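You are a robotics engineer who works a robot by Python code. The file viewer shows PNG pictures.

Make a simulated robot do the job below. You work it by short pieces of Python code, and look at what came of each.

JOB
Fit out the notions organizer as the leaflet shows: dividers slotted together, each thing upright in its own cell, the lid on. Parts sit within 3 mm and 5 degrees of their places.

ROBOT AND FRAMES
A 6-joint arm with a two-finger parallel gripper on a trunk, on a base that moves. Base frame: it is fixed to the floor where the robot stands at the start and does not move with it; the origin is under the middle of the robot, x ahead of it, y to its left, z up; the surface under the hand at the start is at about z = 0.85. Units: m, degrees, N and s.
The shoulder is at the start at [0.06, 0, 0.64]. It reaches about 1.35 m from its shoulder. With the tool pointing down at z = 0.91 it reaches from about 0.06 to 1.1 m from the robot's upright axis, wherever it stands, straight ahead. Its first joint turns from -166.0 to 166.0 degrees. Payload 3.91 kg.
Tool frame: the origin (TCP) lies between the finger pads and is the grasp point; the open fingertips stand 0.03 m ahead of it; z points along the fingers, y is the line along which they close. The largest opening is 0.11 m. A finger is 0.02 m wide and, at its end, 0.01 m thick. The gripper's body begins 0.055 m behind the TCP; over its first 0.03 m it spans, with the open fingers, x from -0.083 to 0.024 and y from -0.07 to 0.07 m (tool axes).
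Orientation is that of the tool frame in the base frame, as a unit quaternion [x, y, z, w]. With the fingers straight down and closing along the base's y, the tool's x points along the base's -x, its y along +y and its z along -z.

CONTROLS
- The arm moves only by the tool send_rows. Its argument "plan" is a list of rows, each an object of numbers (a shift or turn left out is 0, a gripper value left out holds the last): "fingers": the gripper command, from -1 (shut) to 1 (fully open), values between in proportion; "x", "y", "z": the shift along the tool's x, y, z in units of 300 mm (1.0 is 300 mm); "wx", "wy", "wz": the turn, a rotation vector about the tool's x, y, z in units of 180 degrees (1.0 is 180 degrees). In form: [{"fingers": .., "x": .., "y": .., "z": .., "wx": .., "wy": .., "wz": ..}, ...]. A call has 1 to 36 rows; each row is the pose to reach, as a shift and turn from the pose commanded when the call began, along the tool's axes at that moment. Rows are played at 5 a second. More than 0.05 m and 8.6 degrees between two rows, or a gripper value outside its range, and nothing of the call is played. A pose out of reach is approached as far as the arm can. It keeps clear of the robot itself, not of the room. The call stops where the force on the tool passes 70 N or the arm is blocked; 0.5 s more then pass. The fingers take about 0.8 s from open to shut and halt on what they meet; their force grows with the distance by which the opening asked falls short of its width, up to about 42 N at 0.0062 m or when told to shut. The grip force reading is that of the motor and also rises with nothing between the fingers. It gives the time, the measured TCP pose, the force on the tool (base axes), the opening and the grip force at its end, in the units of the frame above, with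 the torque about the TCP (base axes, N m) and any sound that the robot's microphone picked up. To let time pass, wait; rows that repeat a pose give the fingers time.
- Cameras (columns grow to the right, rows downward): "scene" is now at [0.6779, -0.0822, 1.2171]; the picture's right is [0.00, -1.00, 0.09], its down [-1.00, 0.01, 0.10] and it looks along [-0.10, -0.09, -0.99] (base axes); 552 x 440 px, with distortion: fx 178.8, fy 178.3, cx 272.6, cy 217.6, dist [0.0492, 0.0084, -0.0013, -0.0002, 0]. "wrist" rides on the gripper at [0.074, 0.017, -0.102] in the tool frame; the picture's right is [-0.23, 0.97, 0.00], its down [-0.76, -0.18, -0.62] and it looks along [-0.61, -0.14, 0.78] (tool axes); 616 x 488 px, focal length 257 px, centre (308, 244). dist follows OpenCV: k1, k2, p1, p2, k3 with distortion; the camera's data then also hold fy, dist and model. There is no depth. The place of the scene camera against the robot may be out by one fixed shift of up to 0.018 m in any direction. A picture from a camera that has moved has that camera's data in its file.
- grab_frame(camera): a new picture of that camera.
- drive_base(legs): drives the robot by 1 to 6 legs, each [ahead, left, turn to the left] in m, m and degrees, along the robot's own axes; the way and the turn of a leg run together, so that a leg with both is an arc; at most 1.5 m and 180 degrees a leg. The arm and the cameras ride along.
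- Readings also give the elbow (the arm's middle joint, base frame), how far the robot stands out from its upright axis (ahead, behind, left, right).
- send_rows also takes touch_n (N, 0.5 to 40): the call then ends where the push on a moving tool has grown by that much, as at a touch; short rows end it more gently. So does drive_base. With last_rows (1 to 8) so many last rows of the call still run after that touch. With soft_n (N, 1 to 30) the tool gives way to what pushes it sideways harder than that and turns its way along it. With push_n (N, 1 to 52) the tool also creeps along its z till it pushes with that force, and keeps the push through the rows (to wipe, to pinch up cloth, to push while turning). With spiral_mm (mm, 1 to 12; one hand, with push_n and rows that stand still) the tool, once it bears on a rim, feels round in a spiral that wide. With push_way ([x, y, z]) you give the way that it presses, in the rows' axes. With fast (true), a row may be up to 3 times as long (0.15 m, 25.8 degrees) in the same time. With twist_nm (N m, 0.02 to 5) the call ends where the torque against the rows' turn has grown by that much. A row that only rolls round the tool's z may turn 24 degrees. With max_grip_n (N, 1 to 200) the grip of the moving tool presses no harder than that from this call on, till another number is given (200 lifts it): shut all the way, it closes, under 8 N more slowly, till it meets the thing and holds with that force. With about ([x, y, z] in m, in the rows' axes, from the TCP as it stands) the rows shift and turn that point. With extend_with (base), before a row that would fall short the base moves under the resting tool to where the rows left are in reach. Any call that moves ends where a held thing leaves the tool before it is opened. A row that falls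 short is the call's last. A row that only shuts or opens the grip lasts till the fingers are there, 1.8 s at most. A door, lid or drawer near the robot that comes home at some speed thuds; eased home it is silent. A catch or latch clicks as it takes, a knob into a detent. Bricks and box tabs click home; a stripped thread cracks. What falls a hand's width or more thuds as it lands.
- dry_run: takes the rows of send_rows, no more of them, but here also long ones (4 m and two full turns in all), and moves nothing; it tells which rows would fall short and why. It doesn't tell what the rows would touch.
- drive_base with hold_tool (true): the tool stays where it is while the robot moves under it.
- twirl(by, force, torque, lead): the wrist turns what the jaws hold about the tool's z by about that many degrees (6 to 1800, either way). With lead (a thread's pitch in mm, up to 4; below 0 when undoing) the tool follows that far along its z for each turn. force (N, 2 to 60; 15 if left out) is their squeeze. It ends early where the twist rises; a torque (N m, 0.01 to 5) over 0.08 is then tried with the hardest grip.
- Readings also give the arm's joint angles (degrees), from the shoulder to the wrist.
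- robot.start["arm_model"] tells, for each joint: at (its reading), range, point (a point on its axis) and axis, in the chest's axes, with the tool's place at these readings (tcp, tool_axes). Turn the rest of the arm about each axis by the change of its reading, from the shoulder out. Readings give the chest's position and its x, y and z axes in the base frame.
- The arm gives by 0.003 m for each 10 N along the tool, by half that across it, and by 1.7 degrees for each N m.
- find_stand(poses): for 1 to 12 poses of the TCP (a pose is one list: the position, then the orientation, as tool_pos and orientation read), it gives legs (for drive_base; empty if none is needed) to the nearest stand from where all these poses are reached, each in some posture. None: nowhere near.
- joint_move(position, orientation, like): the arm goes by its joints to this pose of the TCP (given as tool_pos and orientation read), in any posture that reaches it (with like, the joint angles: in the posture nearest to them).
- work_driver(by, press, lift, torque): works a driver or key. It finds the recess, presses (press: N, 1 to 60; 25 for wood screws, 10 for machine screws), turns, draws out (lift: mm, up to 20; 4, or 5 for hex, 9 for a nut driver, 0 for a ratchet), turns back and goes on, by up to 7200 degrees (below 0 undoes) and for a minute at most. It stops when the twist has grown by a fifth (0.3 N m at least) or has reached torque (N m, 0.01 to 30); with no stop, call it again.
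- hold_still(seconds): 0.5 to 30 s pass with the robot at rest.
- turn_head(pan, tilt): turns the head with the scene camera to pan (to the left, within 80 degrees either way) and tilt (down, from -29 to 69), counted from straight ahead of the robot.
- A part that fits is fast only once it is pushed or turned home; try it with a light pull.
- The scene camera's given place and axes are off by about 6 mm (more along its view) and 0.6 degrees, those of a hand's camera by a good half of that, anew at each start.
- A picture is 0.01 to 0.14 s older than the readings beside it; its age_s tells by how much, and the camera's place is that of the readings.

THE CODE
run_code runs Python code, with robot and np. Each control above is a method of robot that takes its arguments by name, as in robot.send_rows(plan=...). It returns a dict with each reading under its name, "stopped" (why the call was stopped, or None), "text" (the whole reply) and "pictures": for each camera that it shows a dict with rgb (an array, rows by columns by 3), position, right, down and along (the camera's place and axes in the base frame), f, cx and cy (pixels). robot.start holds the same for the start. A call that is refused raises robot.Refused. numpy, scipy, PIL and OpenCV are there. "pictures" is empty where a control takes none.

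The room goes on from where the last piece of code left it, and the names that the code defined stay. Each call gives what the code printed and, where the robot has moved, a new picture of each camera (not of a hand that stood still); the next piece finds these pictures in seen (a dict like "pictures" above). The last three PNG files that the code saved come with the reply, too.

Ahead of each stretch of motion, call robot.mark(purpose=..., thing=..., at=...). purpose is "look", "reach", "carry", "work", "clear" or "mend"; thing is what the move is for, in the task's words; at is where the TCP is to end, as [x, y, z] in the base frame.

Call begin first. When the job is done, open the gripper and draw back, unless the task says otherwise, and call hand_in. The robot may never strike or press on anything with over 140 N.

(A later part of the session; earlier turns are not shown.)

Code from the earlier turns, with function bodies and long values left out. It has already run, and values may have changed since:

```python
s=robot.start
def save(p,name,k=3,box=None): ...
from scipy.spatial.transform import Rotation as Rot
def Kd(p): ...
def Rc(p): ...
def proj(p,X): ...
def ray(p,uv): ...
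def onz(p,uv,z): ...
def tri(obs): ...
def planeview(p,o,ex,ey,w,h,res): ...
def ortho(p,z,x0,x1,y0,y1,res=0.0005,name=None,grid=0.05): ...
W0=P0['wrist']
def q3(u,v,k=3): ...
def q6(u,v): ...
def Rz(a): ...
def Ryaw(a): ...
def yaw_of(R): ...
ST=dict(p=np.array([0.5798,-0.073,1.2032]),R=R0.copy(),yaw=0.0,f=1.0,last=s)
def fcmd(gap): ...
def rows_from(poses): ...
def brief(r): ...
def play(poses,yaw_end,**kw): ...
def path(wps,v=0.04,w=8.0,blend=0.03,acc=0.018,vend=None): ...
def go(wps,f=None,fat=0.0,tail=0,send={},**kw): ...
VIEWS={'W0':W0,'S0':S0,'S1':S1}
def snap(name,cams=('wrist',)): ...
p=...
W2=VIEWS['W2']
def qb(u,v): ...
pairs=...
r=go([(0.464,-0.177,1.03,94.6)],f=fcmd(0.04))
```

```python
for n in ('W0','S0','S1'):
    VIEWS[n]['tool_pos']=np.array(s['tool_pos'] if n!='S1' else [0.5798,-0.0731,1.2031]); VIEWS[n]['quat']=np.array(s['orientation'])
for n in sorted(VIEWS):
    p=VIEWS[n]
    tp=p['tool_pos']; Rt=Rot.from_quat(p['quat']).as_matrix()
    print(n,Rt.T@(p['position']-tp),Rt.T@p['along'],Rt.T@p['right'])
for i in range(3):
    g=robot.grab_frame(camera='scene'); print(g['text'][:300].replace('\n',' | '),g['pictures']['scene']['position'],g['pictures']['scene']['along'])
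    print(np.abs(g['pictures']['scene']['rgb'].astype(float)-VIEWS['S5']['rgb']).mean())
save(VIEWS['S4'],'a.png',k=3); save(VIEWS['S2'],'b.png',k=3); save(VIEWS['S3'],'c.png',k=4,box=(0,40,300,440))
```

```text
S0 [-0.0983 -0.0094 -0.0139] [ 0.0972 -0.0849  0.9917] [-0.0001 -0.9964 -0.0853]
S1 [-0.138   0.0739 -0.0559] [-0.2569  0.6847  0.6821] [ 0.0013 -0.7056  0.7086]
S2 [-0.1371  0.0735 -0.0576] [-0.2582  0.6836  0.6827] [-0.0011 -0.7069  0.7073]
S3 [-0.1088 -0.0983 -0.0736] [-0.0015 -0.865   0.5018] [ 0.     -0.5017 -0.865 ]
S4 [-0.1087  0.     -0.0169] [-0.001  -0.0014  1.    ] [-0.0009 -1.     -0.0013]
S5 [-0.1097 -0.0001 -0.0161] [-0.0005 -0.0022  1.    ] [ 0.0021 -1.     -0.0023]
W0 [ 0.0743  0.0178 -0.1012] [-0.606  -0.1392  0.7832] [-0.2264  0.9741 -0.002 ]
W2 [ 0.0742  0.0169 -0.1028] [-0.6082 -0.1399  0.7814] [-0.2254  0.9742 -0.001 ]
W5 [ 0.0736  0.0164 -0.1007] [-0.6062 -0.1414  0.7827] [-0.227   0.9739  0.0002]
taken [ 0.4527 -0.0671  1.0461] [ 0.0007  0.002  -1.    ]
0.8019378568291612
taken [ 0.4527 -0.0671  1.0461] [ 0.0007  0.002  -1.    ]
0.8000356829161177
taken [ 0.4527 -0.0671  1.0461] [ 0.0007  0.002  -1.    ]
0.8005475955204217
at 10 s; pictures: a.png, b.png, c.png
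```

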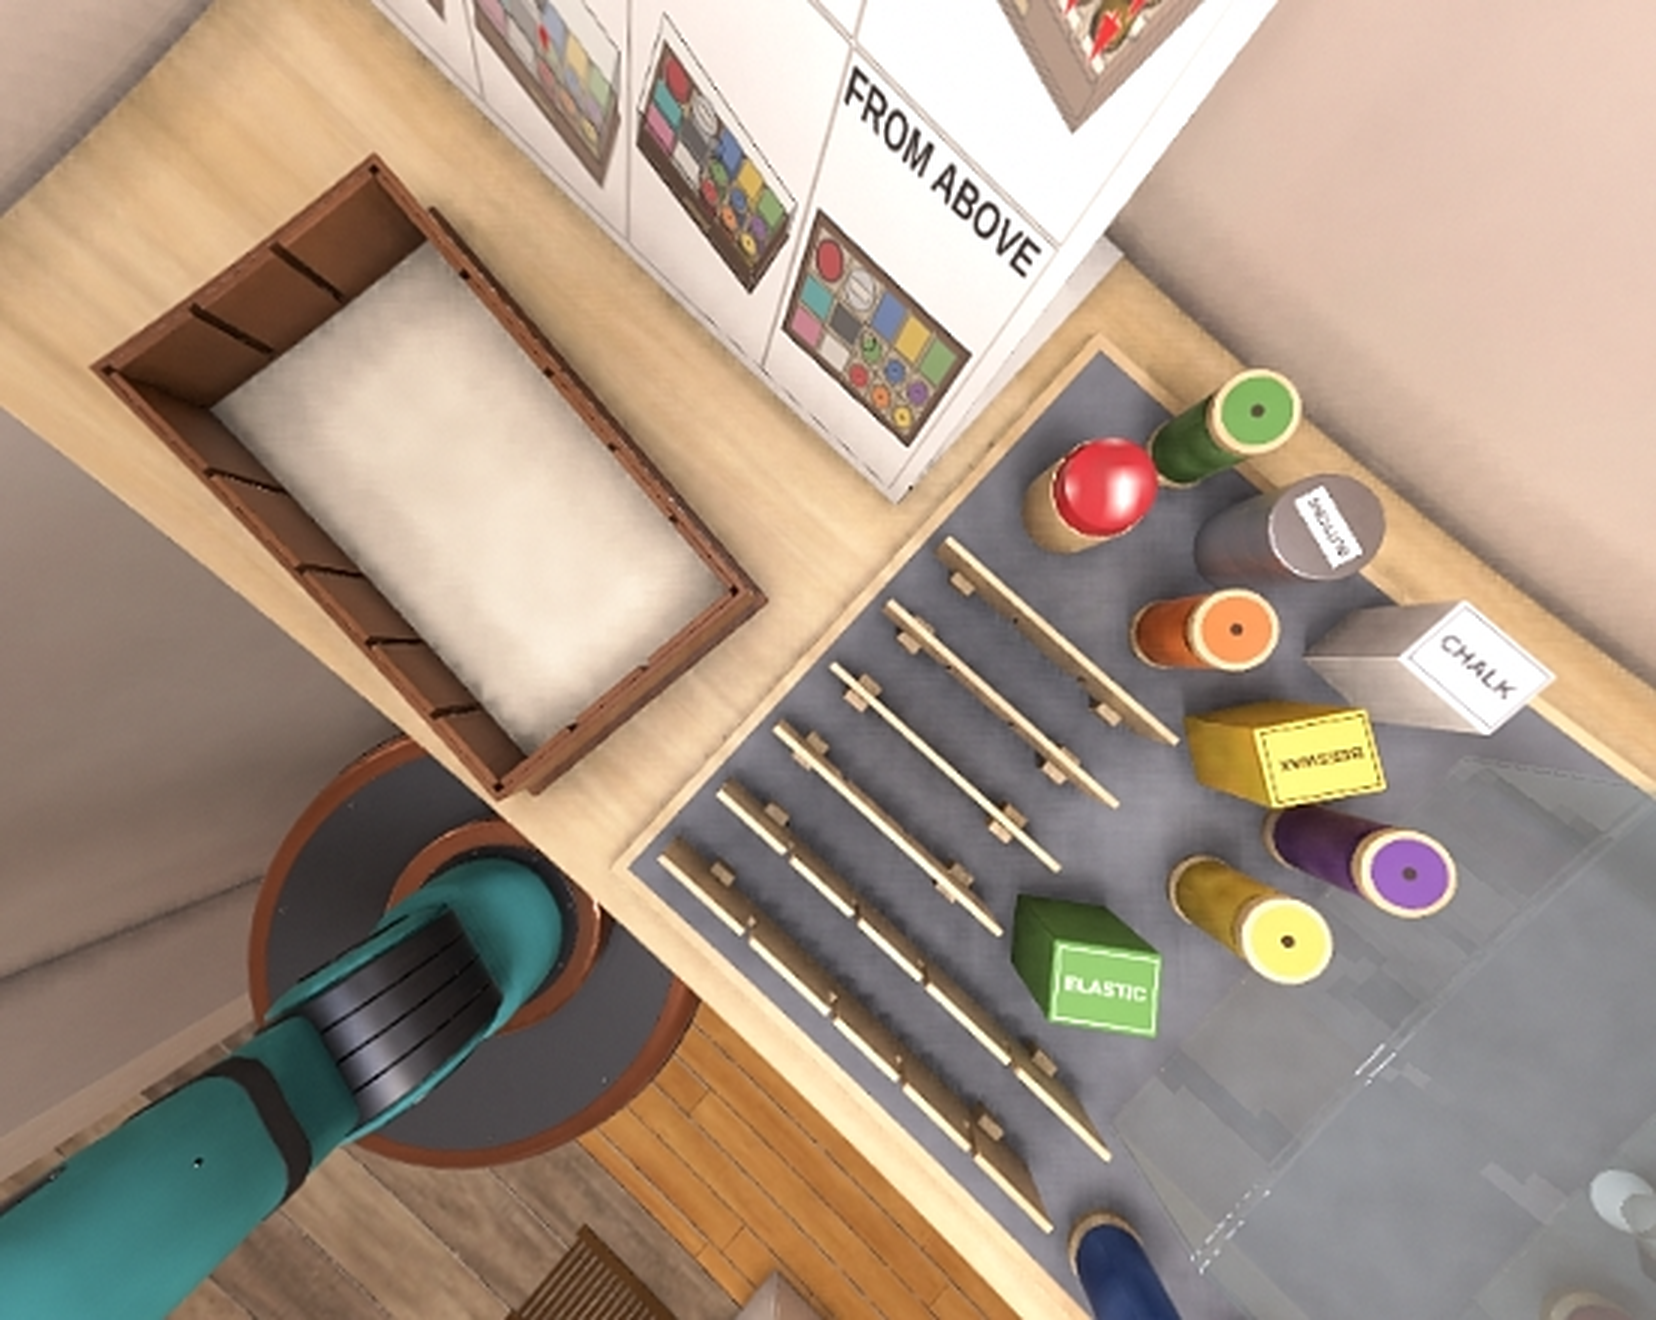

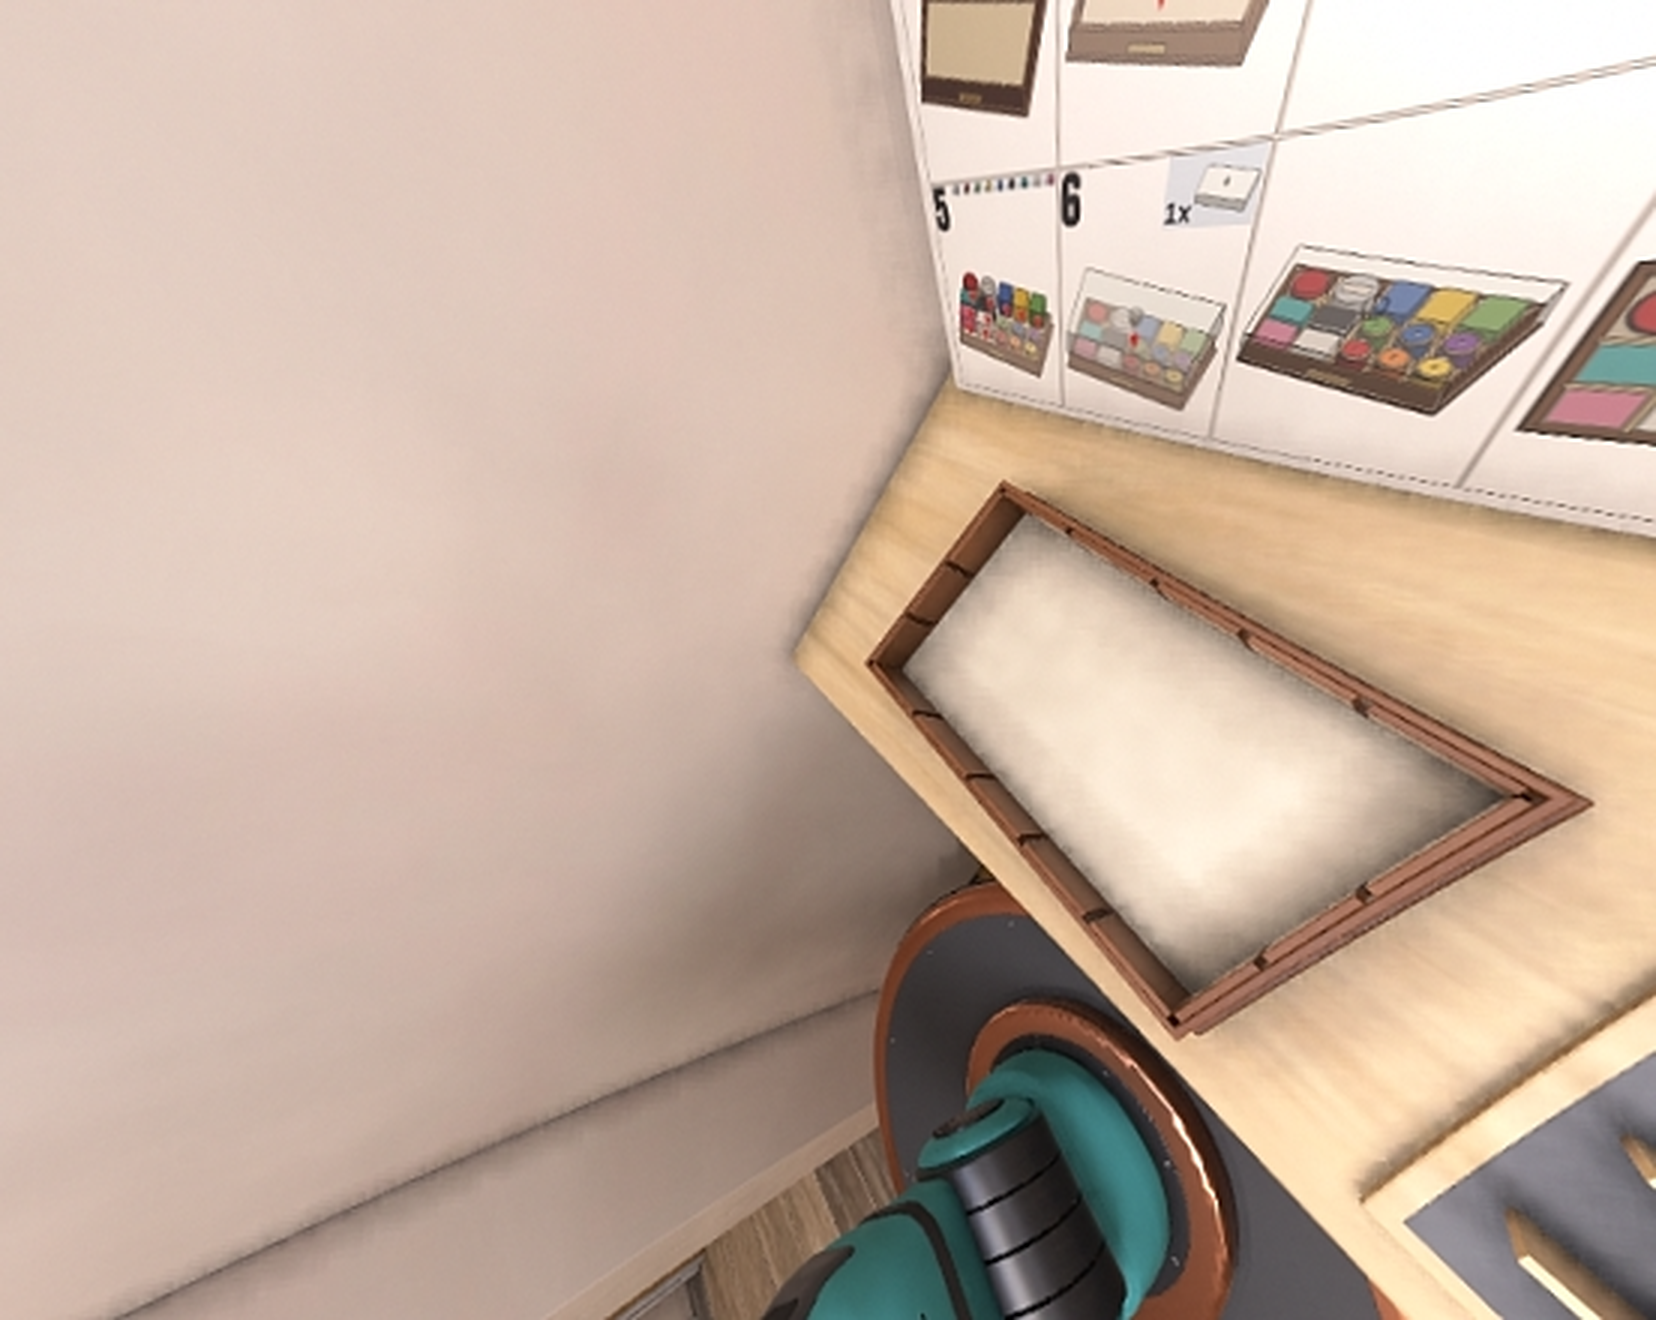

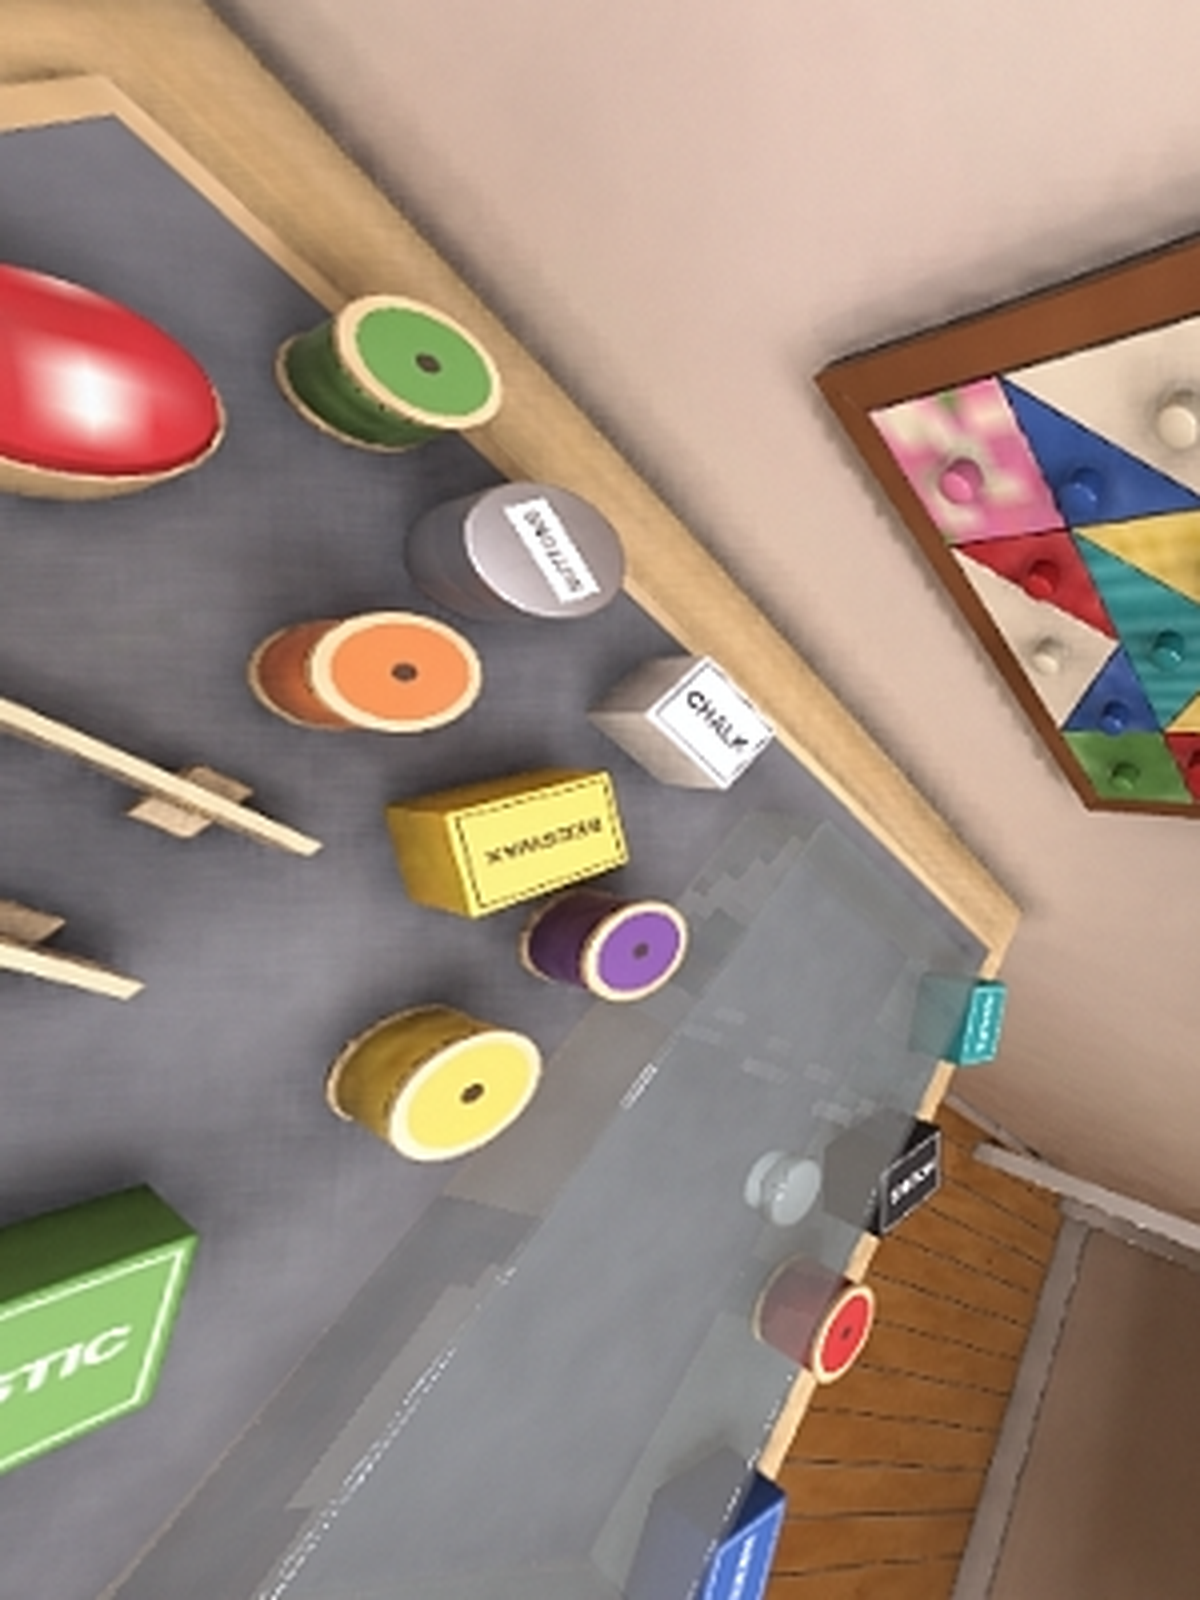

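```python
from scipy.optimize import least_squares
def cv_(k,x0=0,y0=0): return lambda u,v:(x0+(u+0.5)/k-0.5,y0+(v+0.5)/k-0.5)
CV={'S0':cv_(3),'W0':cv_(3),'W2':cv_(4,90,0),'S4':cv_(3),'S2':cv_(3),'S3':cv_(4,0,40),'W5':cv_(3),'S5':cv_(3)}
PTS={
'yellow':dict(S0=(1067,652),W0=(607,562),W2=(183,559),S4=(1287,941),S3=(472,1093),W5=(80,190)),
'orange':dict(S0=(873,506),W0=(856,647),W2=(451,909),S4=(1236,629),S3=(404,672),W5=(144,657)),
'green':dict(S0=(748,359),W0=(991,722),S4=(1257,410),S3=(427,363),W5=(109,825)),
'purple':dict(S0=(1092,550),W2=(110,689),S4=(1410,873),S3=(640,950)),
'blue':dict(S0=(1209,927),W0=(212,249)),
'red':dict(S0=(1494,679),W0=(185,628),S3=(846,1332)),
'matFL':dict(S0=(634,378),W0=(1092,668),W2=(692,1082),S4=(1101,349),S3=(116,113)),
'matNL':dict(S0=(699,977),W2=(1174,298),S4=(631,868),S2=(1404,1222),S5=(744,552)),
'matFR':dict(S0=(1479,316),S3=(988,950)),
'tNR':dict(S0=(560,1031),W2=(1376,467),S4=(499,789),S2=(1173,1019),S5=(746,260)),
'tFR':dict(S0=(570,781),W2=(1052,809),S4=(734,590),S2=(1527,797),S5=(1295,321)),
'tFL':dict(W0=(1767,125),S4=(374,169),S2=(1005,489)),
'tNL':dict(W2=(1769,874),S4=(111,371),S2=(873,663)),
'd1L':dict(S0=(662,611),W0=(1043,489),W2=(795,910),S4=(947,540),W5=(516,838)),
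'd1R':dict(S0=(917,593),W0=(781,569),W2=(431,749),S4=(1176,742),S3=(317,850),W5=(252,519)),
'd2L':dict(S0=(670,686),W0=(1025,409),W2=(845,832),S4=(887,602),W5=(611,820),S5=(1471,549)),
'd2R':dict(S0=(922,662),W0=(748,499),W2=(462,651),S4=(1117,805),S3=(136,992),W5=(371,487),S5=(1502,1130)),
'd3L':dict(S0=(678,756),W0=(1004,317),W2=(897,744),S4=(832,665),S5=(1296,553)),
'd3R':dict(S0=(927,731),W0=(710,419),W2=(499,536),S4=(1058,869),W5=(496,454),S5=(1318,1113)),
'd4L':dict(S0=(686,826),W0=(980,211),W2=(960,644),S4=(775,727),S5=(1136,556)),
'd4R':dict(S0=(932,799),W0=(667,330),W2=(540,407),S4=(1000,934),W5=(628,421),S5=(1148,1104)),
'l1L':dict(S0=(693,894),W0=(950,88),W2=(1033,528),S4=(718,792),W5=(896,770),S5=(983,560)),
'l1R':dict(S0=(1096,848),W0=(418,307),W2=(186,8),S4=(1108,1158)),
'l2L':dict(S0=(701,962),W2=(1114,397),S4=(660,857),W5=(1001,751),S5=(834,561)),
'l2R':dict(S0=(1100,912),W0=(348,200),S4=(1051,1229)),
'leaf':dict(S0=(613,605),W0=(1098,459),W2=(861,910),S4=(895,503),S5=(1511,464)),
}
OBS=[(k,v,np.array(CV[v](*uv))) for k,d in PTS.items() for v,uv in d.items()]
STN={'S0':0,'W0':0,'W2':1,'S2':1,'S3':1,'S4':1,'W5':2,'S5':2}
def moved(p,dm,ds=np.zeros(6),sh=np.zeros(3)):
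    """dm: mount error in camera axes (t,rotvec); ds: station error in base axes about the tool"""
    R=Rc(p); c=p['position']+R@dm[:3]+sh; R=R@Rot.from_rotvec(dm[3:]).as_matrix()
    Q=Rot.from_rotvec(ds[3:]).as_matrix(); c=p['tool_pos']+Q@(c-p['tool_pos'])+ds[:3]; R=Q@R
    q=dict(p); q.update(position=c,right=R[:,0],down=R[:,1],along=R[:,2]); return q
names=list(PTS)
X0=np.array([tri([(VIEWS[v],uv) for k,v,uv in OBS if k==n])[0] for n in names])
def unpack(x): return x[:6],x[6:12],x[12:15],x[15:17],x[17:35].reshape(3,6),x[35:].reshape(-1,3)
def cams(x):
    dw,dsn,sh,dc,st,X=unpack(x)
    C={v:moved(VIEWS[v],dw if v[0]=='W' else dsn,st[STN[v]],sh*(v[0]=='S')) for v in STN}
    for v in C:
        if v[0]=='W': C[v]['cx']=308+dc[0];C[v]['cy']=244+dc[0]
        else: C[v]['cx']=272.6+dc[1];C[v]['cy']=217.6+dc[1]
    return C
def res(x):
    dw,dsn,sh,dc,st,X=unpack(x); C=cams(x)
    r=[(proj(C[v],X[names.index(k)])-uv)/0.3 for k,v,uv in OBS]
    return np.r_[np.ravel(r),dw/np.r_[[0.003]*3,[0.005]*3],dsn/np.r_[[0.008]*3,[0.01]*3],sh/0.012,dc/0.5,(st/np.r_[[0.0007]*3,[0.0012]*3]).ravel()]
sol=least_squares(res,np.r_[np.zeros(35),X0.ravel()],loss='soft_l1',x_scale='jac')
dw,dsn,sh,dc,st,X=unpack(sol.x)
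print('wrist',dw,'\nscene',dsn,'\nshift',sh,'dc',dc,'\n',st)
rr=sol.fun[:2*len(OBS)].reshape(-1,2)*0.3
print('rms',rr.std())
for v in STN: print(v,np.sqrt(np.mean([e**2 for e,o in zip(rr,OBS) if o[1]==v])))
for n,xx in zip(names,X): print(n,xx)
cov=np.linalg.inv(sol.jac.T@sol.jac); print(np.sqrt(np.diag(cov))[:17])
```

```text
wrist [-0.0003 -0.0007 -0.0009  0.0067  0.0041  0.0012] 
scene [-0.005  -0.0064 -0.0001  0.002   0.0011 -0.003 ] 
shift [-0.0025 -0.012   0.0016] dc [-0.0663 -0.5665] 
 [[-0.0004  0.      0.0009  0.0002  0.0003  0.0003]
 [ 0.     -0.0002 -0.0001 -0.0005  0.0003 -0.0003]
 [ 0.0003  0.0002 -0.0005  0.0001 -0.0003 -0.0001]]
rms 0.3547945489239072
S0 0.2860514960572849
W0 0.22930665391210292
W2 0.4108707509976834
S2 0.42070746465961906
S3 0.26205811277895874
S4 0.29540513289558257
W5 0.6781061731886889
S5 0.21910746165302522
yellow [ 0.6503 -0.2691  0.9063]
orange [ 0.7355 -0.1494  0.9057]
green [ 0.8111 -0.0791  0.9052]
purple [ 0.7111 -0.2805  0.9065]
blue [ 0.4743 -0.3674  0.9066]
red [ 0.632  -0.5324  0.905 ]
matFL [ 0.8199 -0.0051  0.8521]
matNL [ 0.4162 -0.0388  0.8524]
matFR [ 0.8737 -0.578   0.8353]
tNR [0.4155 0.039  0.8883]
tFR [0.5716 0.0324 0.8873]
tFL [0.5845 0.3009 0.8837]
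tNL [0.4272 0.3039 0.8868]
d1L [ 0.6744 -0.0242  0.8799]
d1R [ 0.6866 -0.1828  0.8837]
d2L [ 0.6282 -0.0278  0.8832]
d2R [ 0.6419 -0.1868  0.8833]
d3L [ 0.5836 -0.0317  0.8829]
d3R [ 0.5968 -0.1905  0.8835]
d4L [ 0.5386 -0.0355  0.883 ]
d4R [ 0.5516 -0.1945  0.8838]
l1L [ 0.4934 -0.0399  0.8821]
l1R [ 0.516  -0.3062  0.8849]
l2L [ 0.4482 -0.044   0.8823]
l2R [ 0.4705 -0.3123  0.8827]
leaf [0.6775 0.0123 0.8467]
[0.0009 0.0021 0.0025 0.0023 0.0021 0.0014 0.0008 0.0011 0.0008 0.0011 0.0021 0.0005 0.0004 0.0003 0.0031 0.3852 0.2719]
at 10 s; pictures: none, as the robot has not moved
```

```python
for e,o in zip(rr,OBS):
    if np.abs(e).max()>0.7: print(o[0],o[1],e)
def avg(c,n=6):
    return np.mean([robot.grab_frame(camera=c)['pictures'][c]['rgb'].astype(np.float32) for i in range(n)],0)
save(VIEWS['S5'],'a.png',k=8,box=(235,0,470,150))
save(VIEWS['S5'],'b.png',k=6,box=(255,175,552,390))
save(VIEWS['S4'],'c.png',k=7,box=(25,45,265,270))
```

```text
matNL S4 [-0.9901 -0.1091]
tNR S4 [-0.4452 -0.831 ]
tFR S0 [-0.789   0.0625]
tFL S2 [-1.1177  0.1432]
d1R S3 [-0.7739 -0.0067]
d2L W5 [-1.7724  2.3195]
d3L W2 [1.1007 0.0855]
d4L W2 [0.8339 0.0436]
d4R W2 [-0.4642 -0.902 ]
leaf S0 [1.0942 0.1713]
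at 10 s; pictures: a.png, b.png, c.png
```

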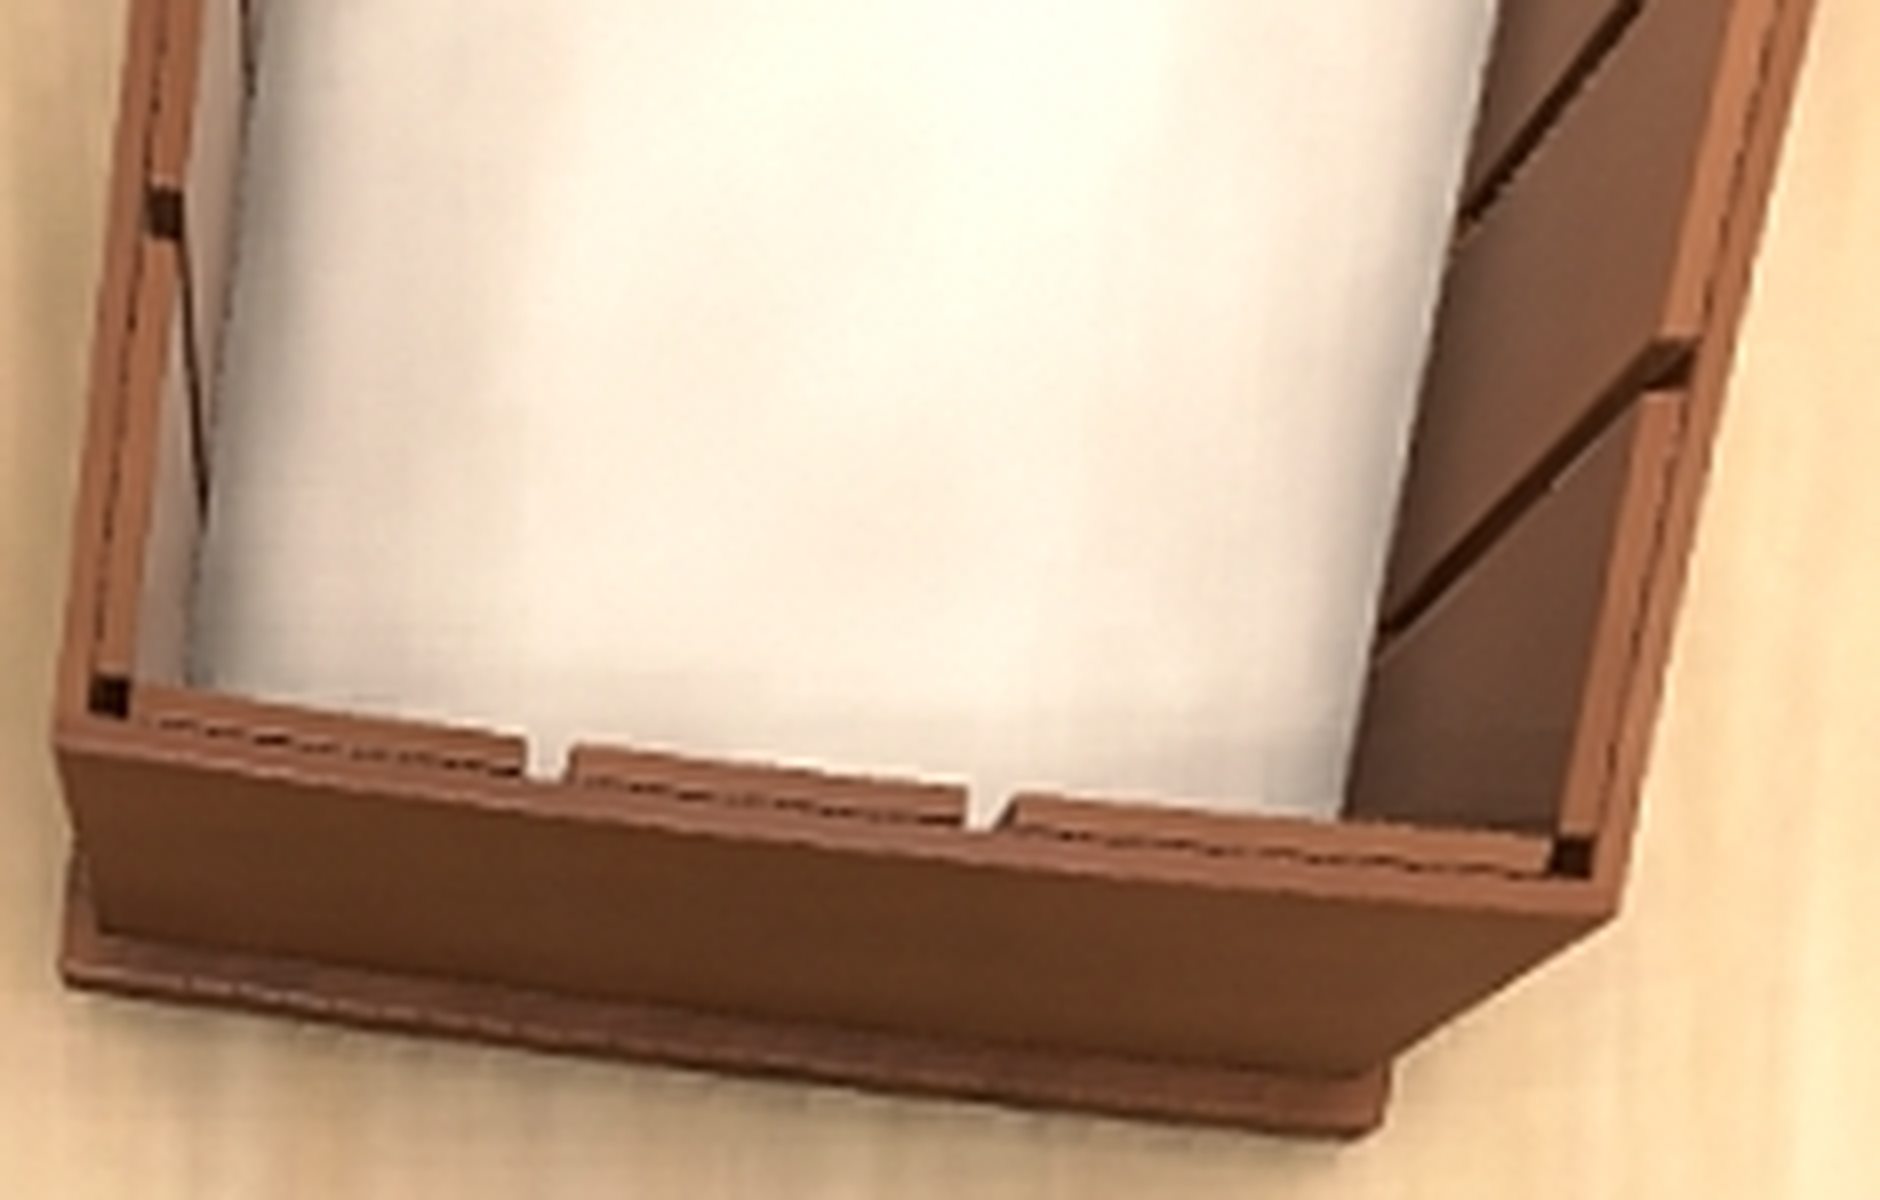

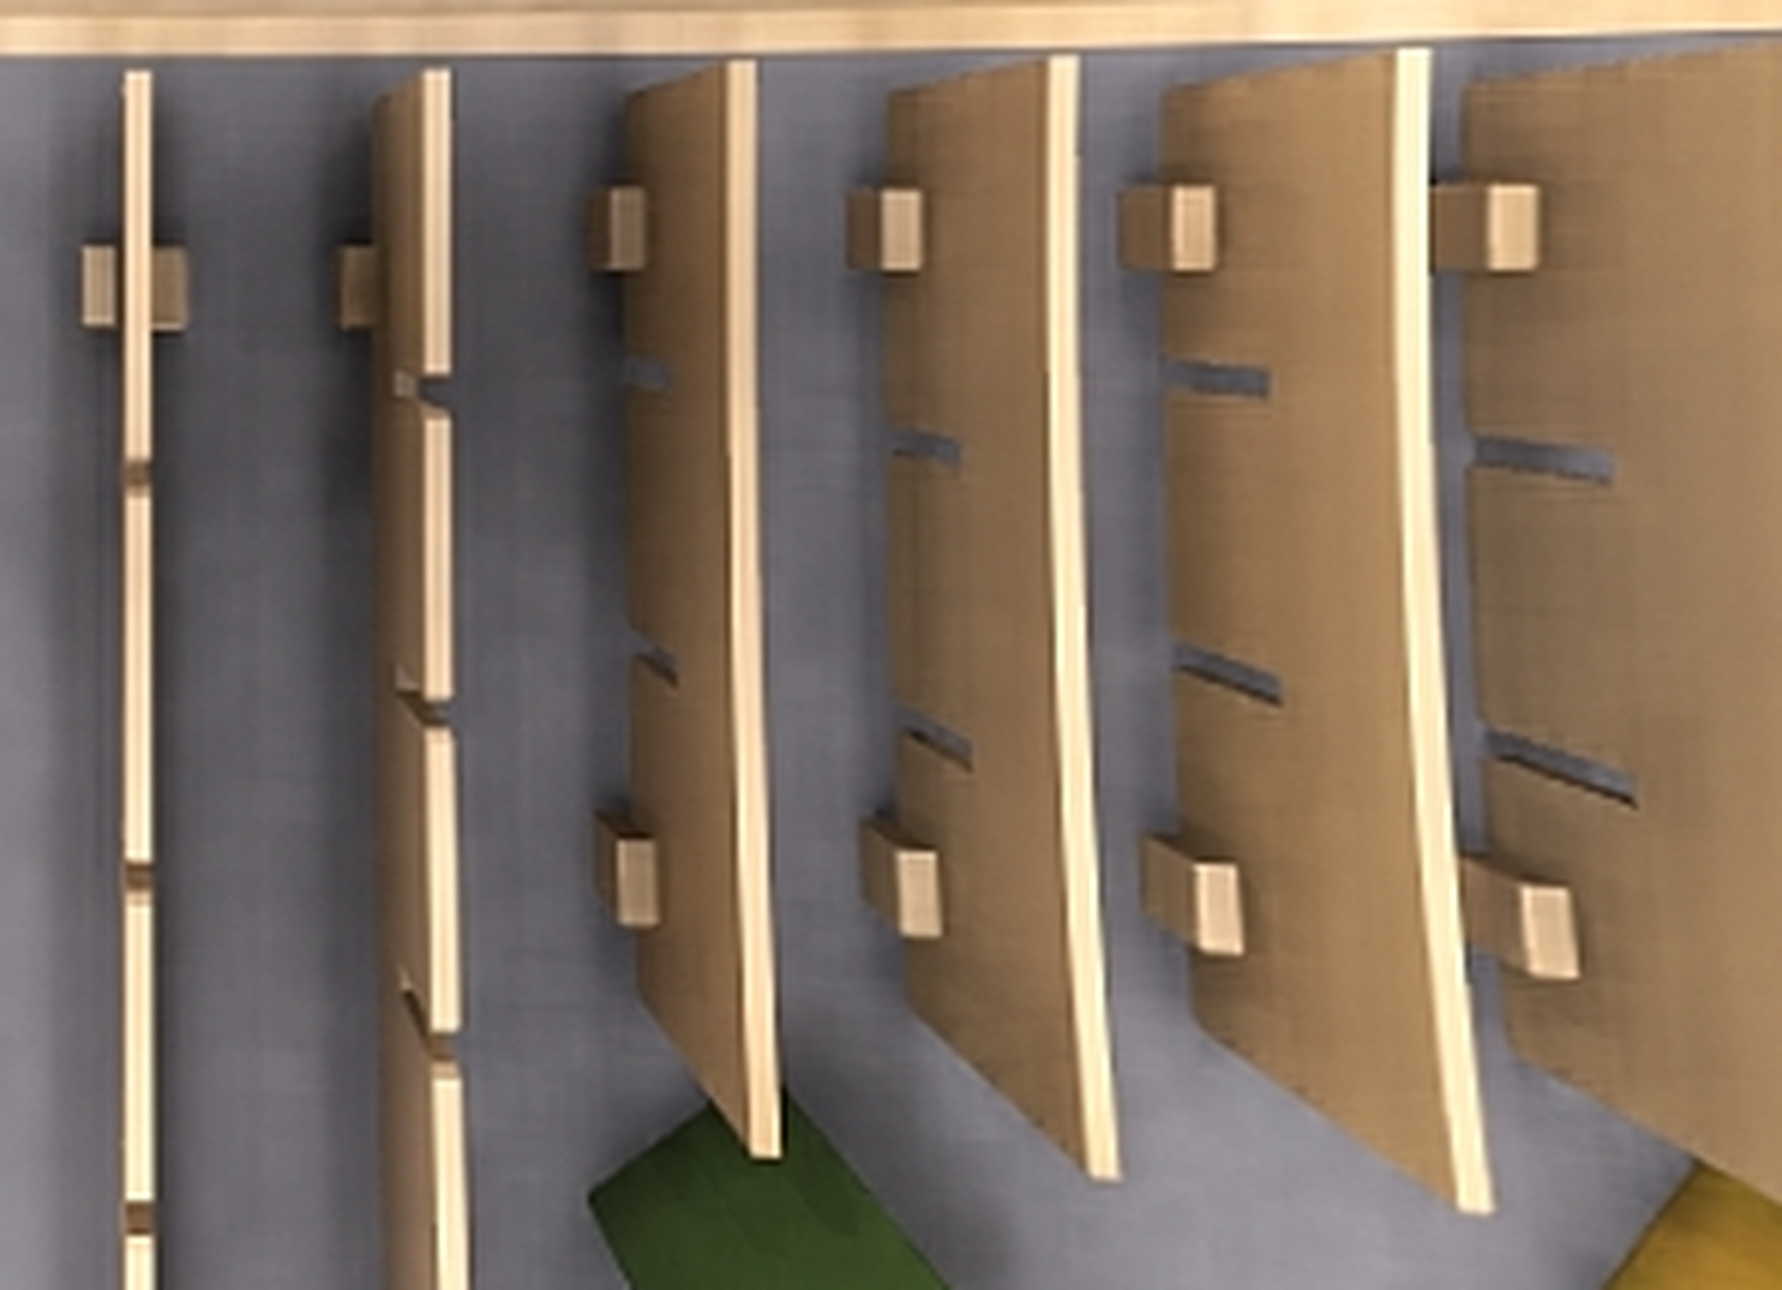

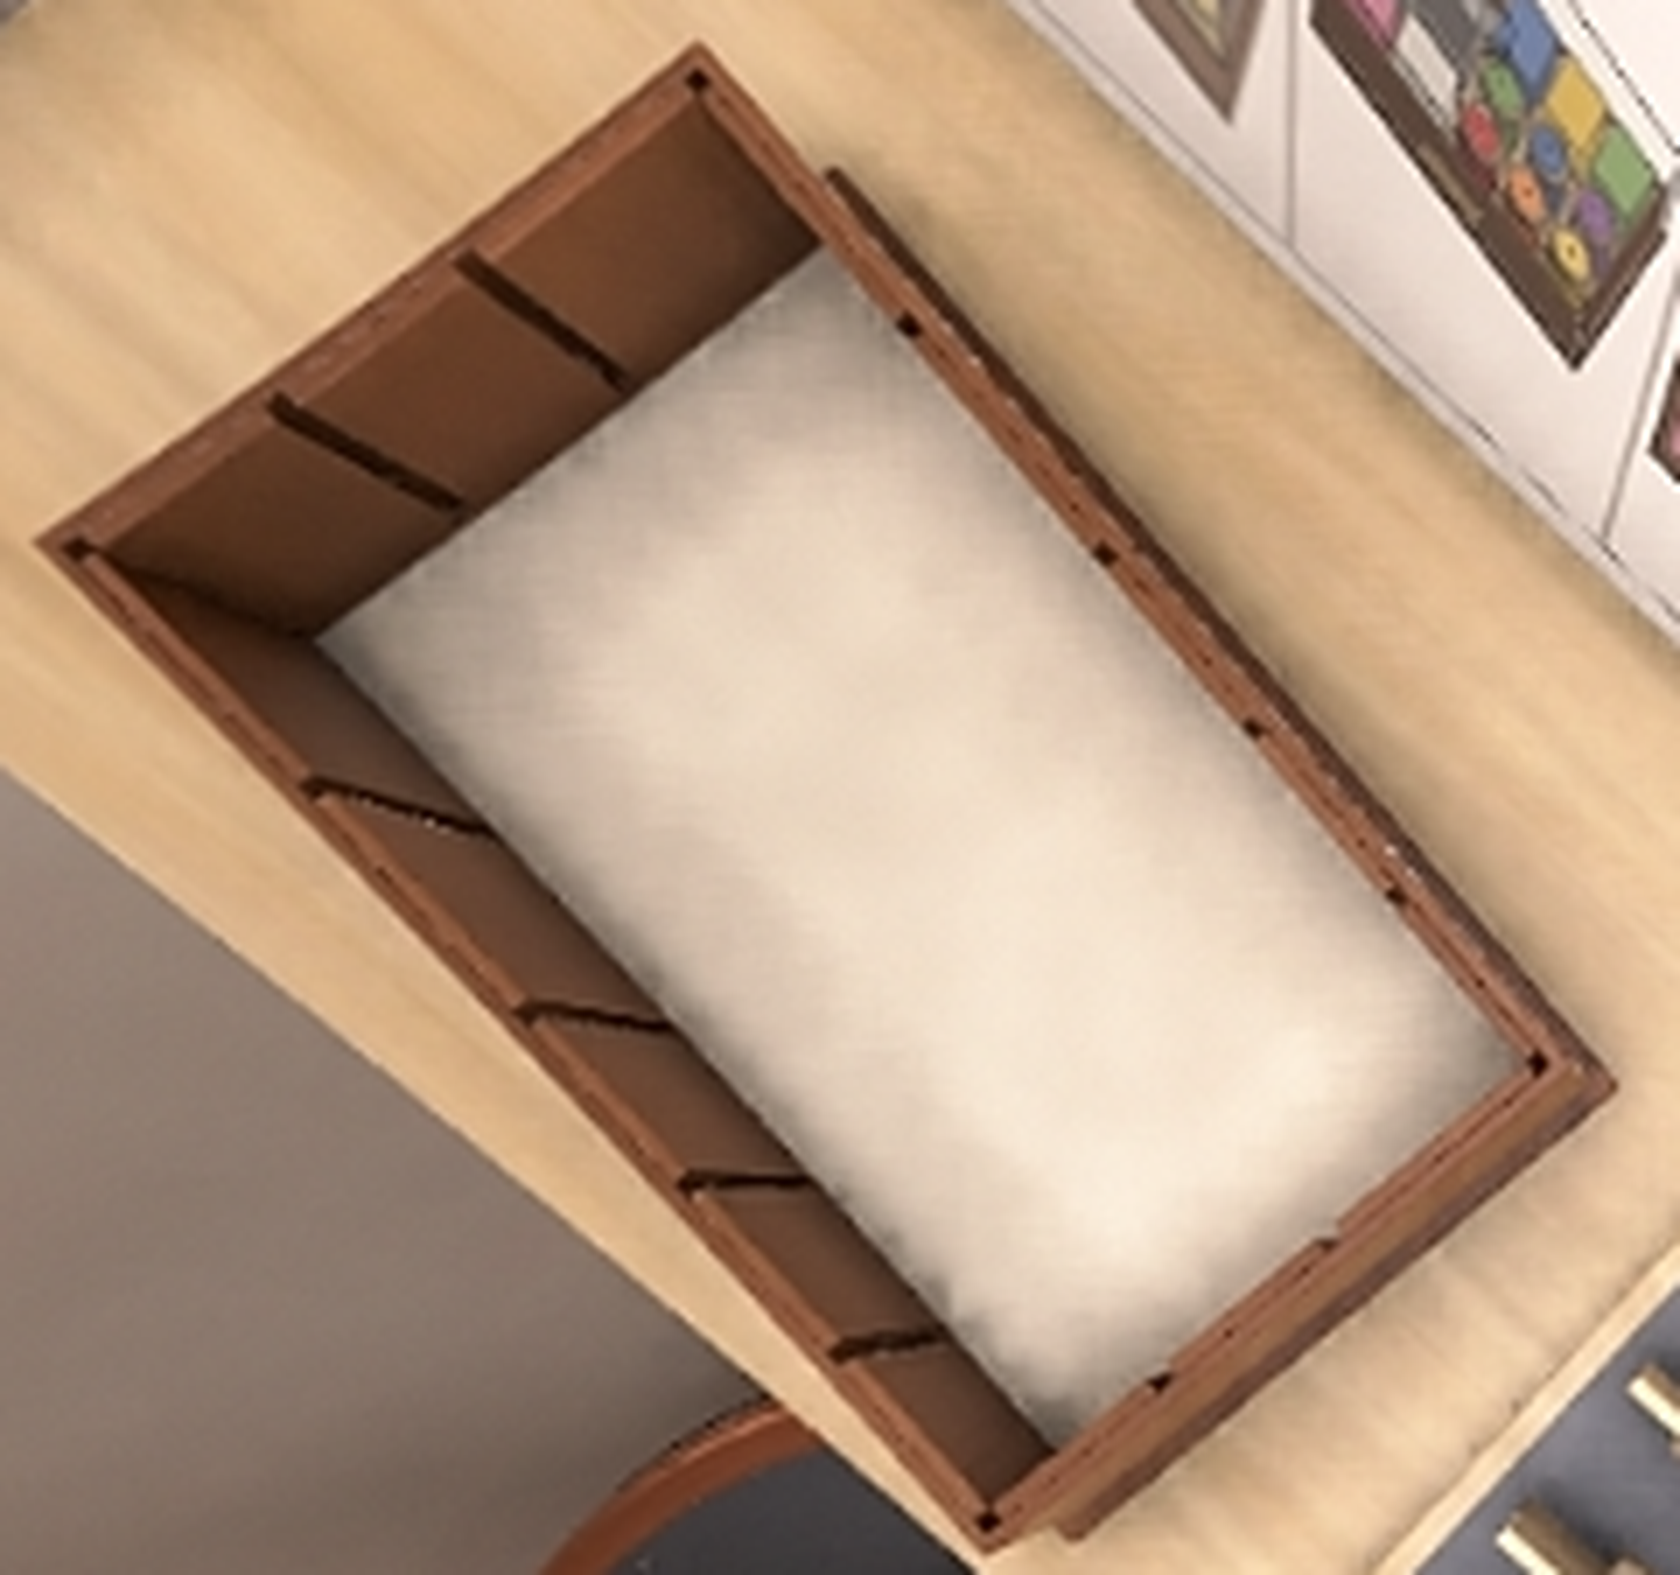

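```python
C=cams(sol.x)
def T(**kw): 
    X,e=tri([(C[v],np.array(CV[v](*uv))) for v,uv in kw.items()]); return X,np.abs(e).max()
print('elastic',T(S0=(995,822),S4=(1046,1024),W5=(400,147)) ,T(S0=(1052,770),S4=(1158,1036),W5=(400,147)),T(S0=(1011,725),S4=(1162,953),W5=(346,287),W2=(321,477)))
print('beeswax',T(S0=(993,478),S4=(1371,708),S3=(609,770)),T(S0=(943,552),S4=(1256,719),W5=(123,520),S3=(447,810)))
print('chalk',T(S0=(980,357),S4=(1466,601),S3=(710,656)),T(S0=(1066,429),S4=(1490,734),S3=(724,788)))
print('tin',T(S0=(863,391),S4=(1328,527),S3=(546,549),W0=(893,721)))
print('pin',T(S0=(715,490),S4=(1107,487),W0=(1004,618),W5=(308,818)))
print('knob',T(S0=(1345,622),W0=(385,663),S3=(795,1188),S4=(1622,1196)),T(S0=(1309,622),W0=(401,651),S3=(768,1181)))
print('pins',T(S0=(1328,864),W0=(137,376)),T(S0=(1304,915),W0=(100,286)))
print('needles',T(S0=(1451,789),W0=(102,490)),T(S0=(1503,765),W0=(79,543)))
print('hooks',T(S0=(1455,570),W0=(312,702),S3=(879,1180)),T(S0=(1520,512),W0=(305,752),S3=(942,1126)))
print('snaps',T(S0=(1476,362),W0=(424,822),S3=(978,982)),T(S0=(1545,333),W0=(405,849),S3=(1006,982)))
tops={'chalk':[(980,357),(1066,355),(1066,429),(980,433)],'beeswax':[(993,478),(1043,512),(992,587),(943,552)],'elastic':[(1011,725),(1052,770),(995,822),(954,777)],
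'pins':[(1328,864),(1401,899),(1380,949),(1304,915)],'needles':[(1451,789),(1503,765),(1537,838),(1484,864)],'hooks':[(1455,570),(1520,512),(1556,549),(1490,610)],'snaps':[(1476,362),(1545,333),(1577,412),(1506,449)]}
BOX0={}
for k,c in tops.items():
    P=onz(C['S0'],[q3(*a) for a in c],0.906)[:,:2]
    e1=(P[1]-P[0]+P[2]-P[3])/2; e2=(P[3]-P[0]+P[2]-P[1])/2
    if np.linalg.norm(e1)<np.linalg.norm(e2): e1,e2=e2,e1
    BOX0[k]=(*P.mean(0),np.degrees(np.arctan2(e1[1],e1[0])),np.linalg.norm(e1),np.linalg.norm(e2))
    print(k,np.array(BOX0[k]))
# tray slots from S4
q7=cv_(7,25,45)
for uv in [(697,79),(907,326),(1104,554),(1253,727),(1397,896),(1537,1063),(1327,1243),(1160,1382),(988,1521),(838,1352),(688,1181),(524,1013),(313,787),(78,548),(280,403),(466,262)]:
    print(onz(C['S4'],q7(*uv),0.8875))
print('floor',onz(C['S4'],q7(315,636),0.856),onz(C['S4'],q7(1615,1085),0.855),onz(C['S4'],q7(1075,1541),0.85))
print('lid',[onz(C['S0'],q3(*a),0.852) for a in [(1089,420),(1097,823)]],[onz(C['S0'],q3(*a),0.906) for a in [(1154,381),(1160,862),(1476,357),(1453,858)]])
```

```text
elastic (array([ 0.5498, -0.2415,  0.9062]), np.float64(45.2)) (array([ 0.5752, -0.2665,  0.9003]), np.float64(1.3)) (array([ 0.6044, -0.2407,  0.9001]), np.float64(1.0))
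beeswax (array([ 0.7534, -0.2179,  0.9046]), np.float64(0.9)) (array([ 0.7127, -0.1922,  0.8993]), np.float64(2.1))
chalk (array([ 0.8203, -0.2109,  0.8993]), np.float64(0.1)) (array([ 0.7812, -0.2599,  0.9036]), np.float64(1.0))
tin (array([ 0.7977, -0.1419,  0.9037]), np.float64(1.1))
pin (array([ 0.7454, -0.0592,  0.8919]), np.float64(1.0))
knob (array([ 0.6716, -0.4216,  0.9158]), np.float64(14.7)) (array([ 0.6681, -0.4025,  0.9212]), np.float64(0.8))
pins (array([ 0.5103, -0.4506,  0.8982]), np.float64(0.3)) (array([ 0.4743, -0.4391,  0.895 ]), np.float64(0.3))
needles (array([ 0.556 , -0.5336,  0.8873]), np.float64(2.5)) (array([ 0.5756, -0.5556,  0.8974]), np.float64(0.6))
hooks (array([ 0.6955, -0.4967,  0.9066]), np.float64(1.6)) (array([ 0.7329, -0.5347,  0.9026]), np.float64(0.6))
snaps (array([ 0.8218, -0.516 ,  0.8873]), np.float64(0.5)) (array([ 0.8289, -0.5254,  0.9053]), np.float64(0.2))
chalk [  0.7986  -0.2341 -87.1772   0.05     0.04  ]
beeswax [  0.7214  -0.2202 146.5718   0.0516   0.0363]
elastic [  0.5754  -0.232  132.6723   0.0474   0.0393]
pins [   0.4867   -0.4584 -115.2284    0.0528    0.0353]
needles [   0.5471   -0.5395 -153.0598    0.053     0.0336]
hooks [  0.7035  -0.5269 -42.4121   0.0465   0.0328]
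snaps [   0.799    -0.5209 -150.0609    0.0516    0.0378]
[0.5842 0.2969 0.8875]
[0.5812 0.2368 0.8875]
[0.5788 0.1764 0.8875]
[0.5768 0.1284 0.8875]
[0.5746 0.0802 0.8875]
[0.572  0.0319 0.8875]
[0.5103 0.0341 0.8875]
[0.4626 0.0363 0.8875]
[0.4152 0.039  0.8875]
[0.4174 0.088  0.8875]
[0.4203 0.1362 0.8875]
[0.4212 0.1842 0.8875]
[0.4246 0.2442 0.8875]
[0.4274 0.3042 0.8875]
[0.4761 0.3021 0.8875]
[0.5234 0.3    0.8875]
floor [0.432 0.298 0.856] [0.5815 0.0208 0.855 ] [0.4049 0.0288 0.85  ]
lid [array([ 0.803 , -0.3056,  0.852 ]), array([ 0.5188, -0.328 ,  0.852 ])] [array([ 0.8064, -0.3099,  0.906 ]), array([ 0.5168, -0.3342,  0.906 ]), array([ 0.8171, -0.4907,  0.906 ]), array([ 0.5187, -0.5178,  0.906 ])]
at 10 s; pictures: none, as the robot has not moved
```

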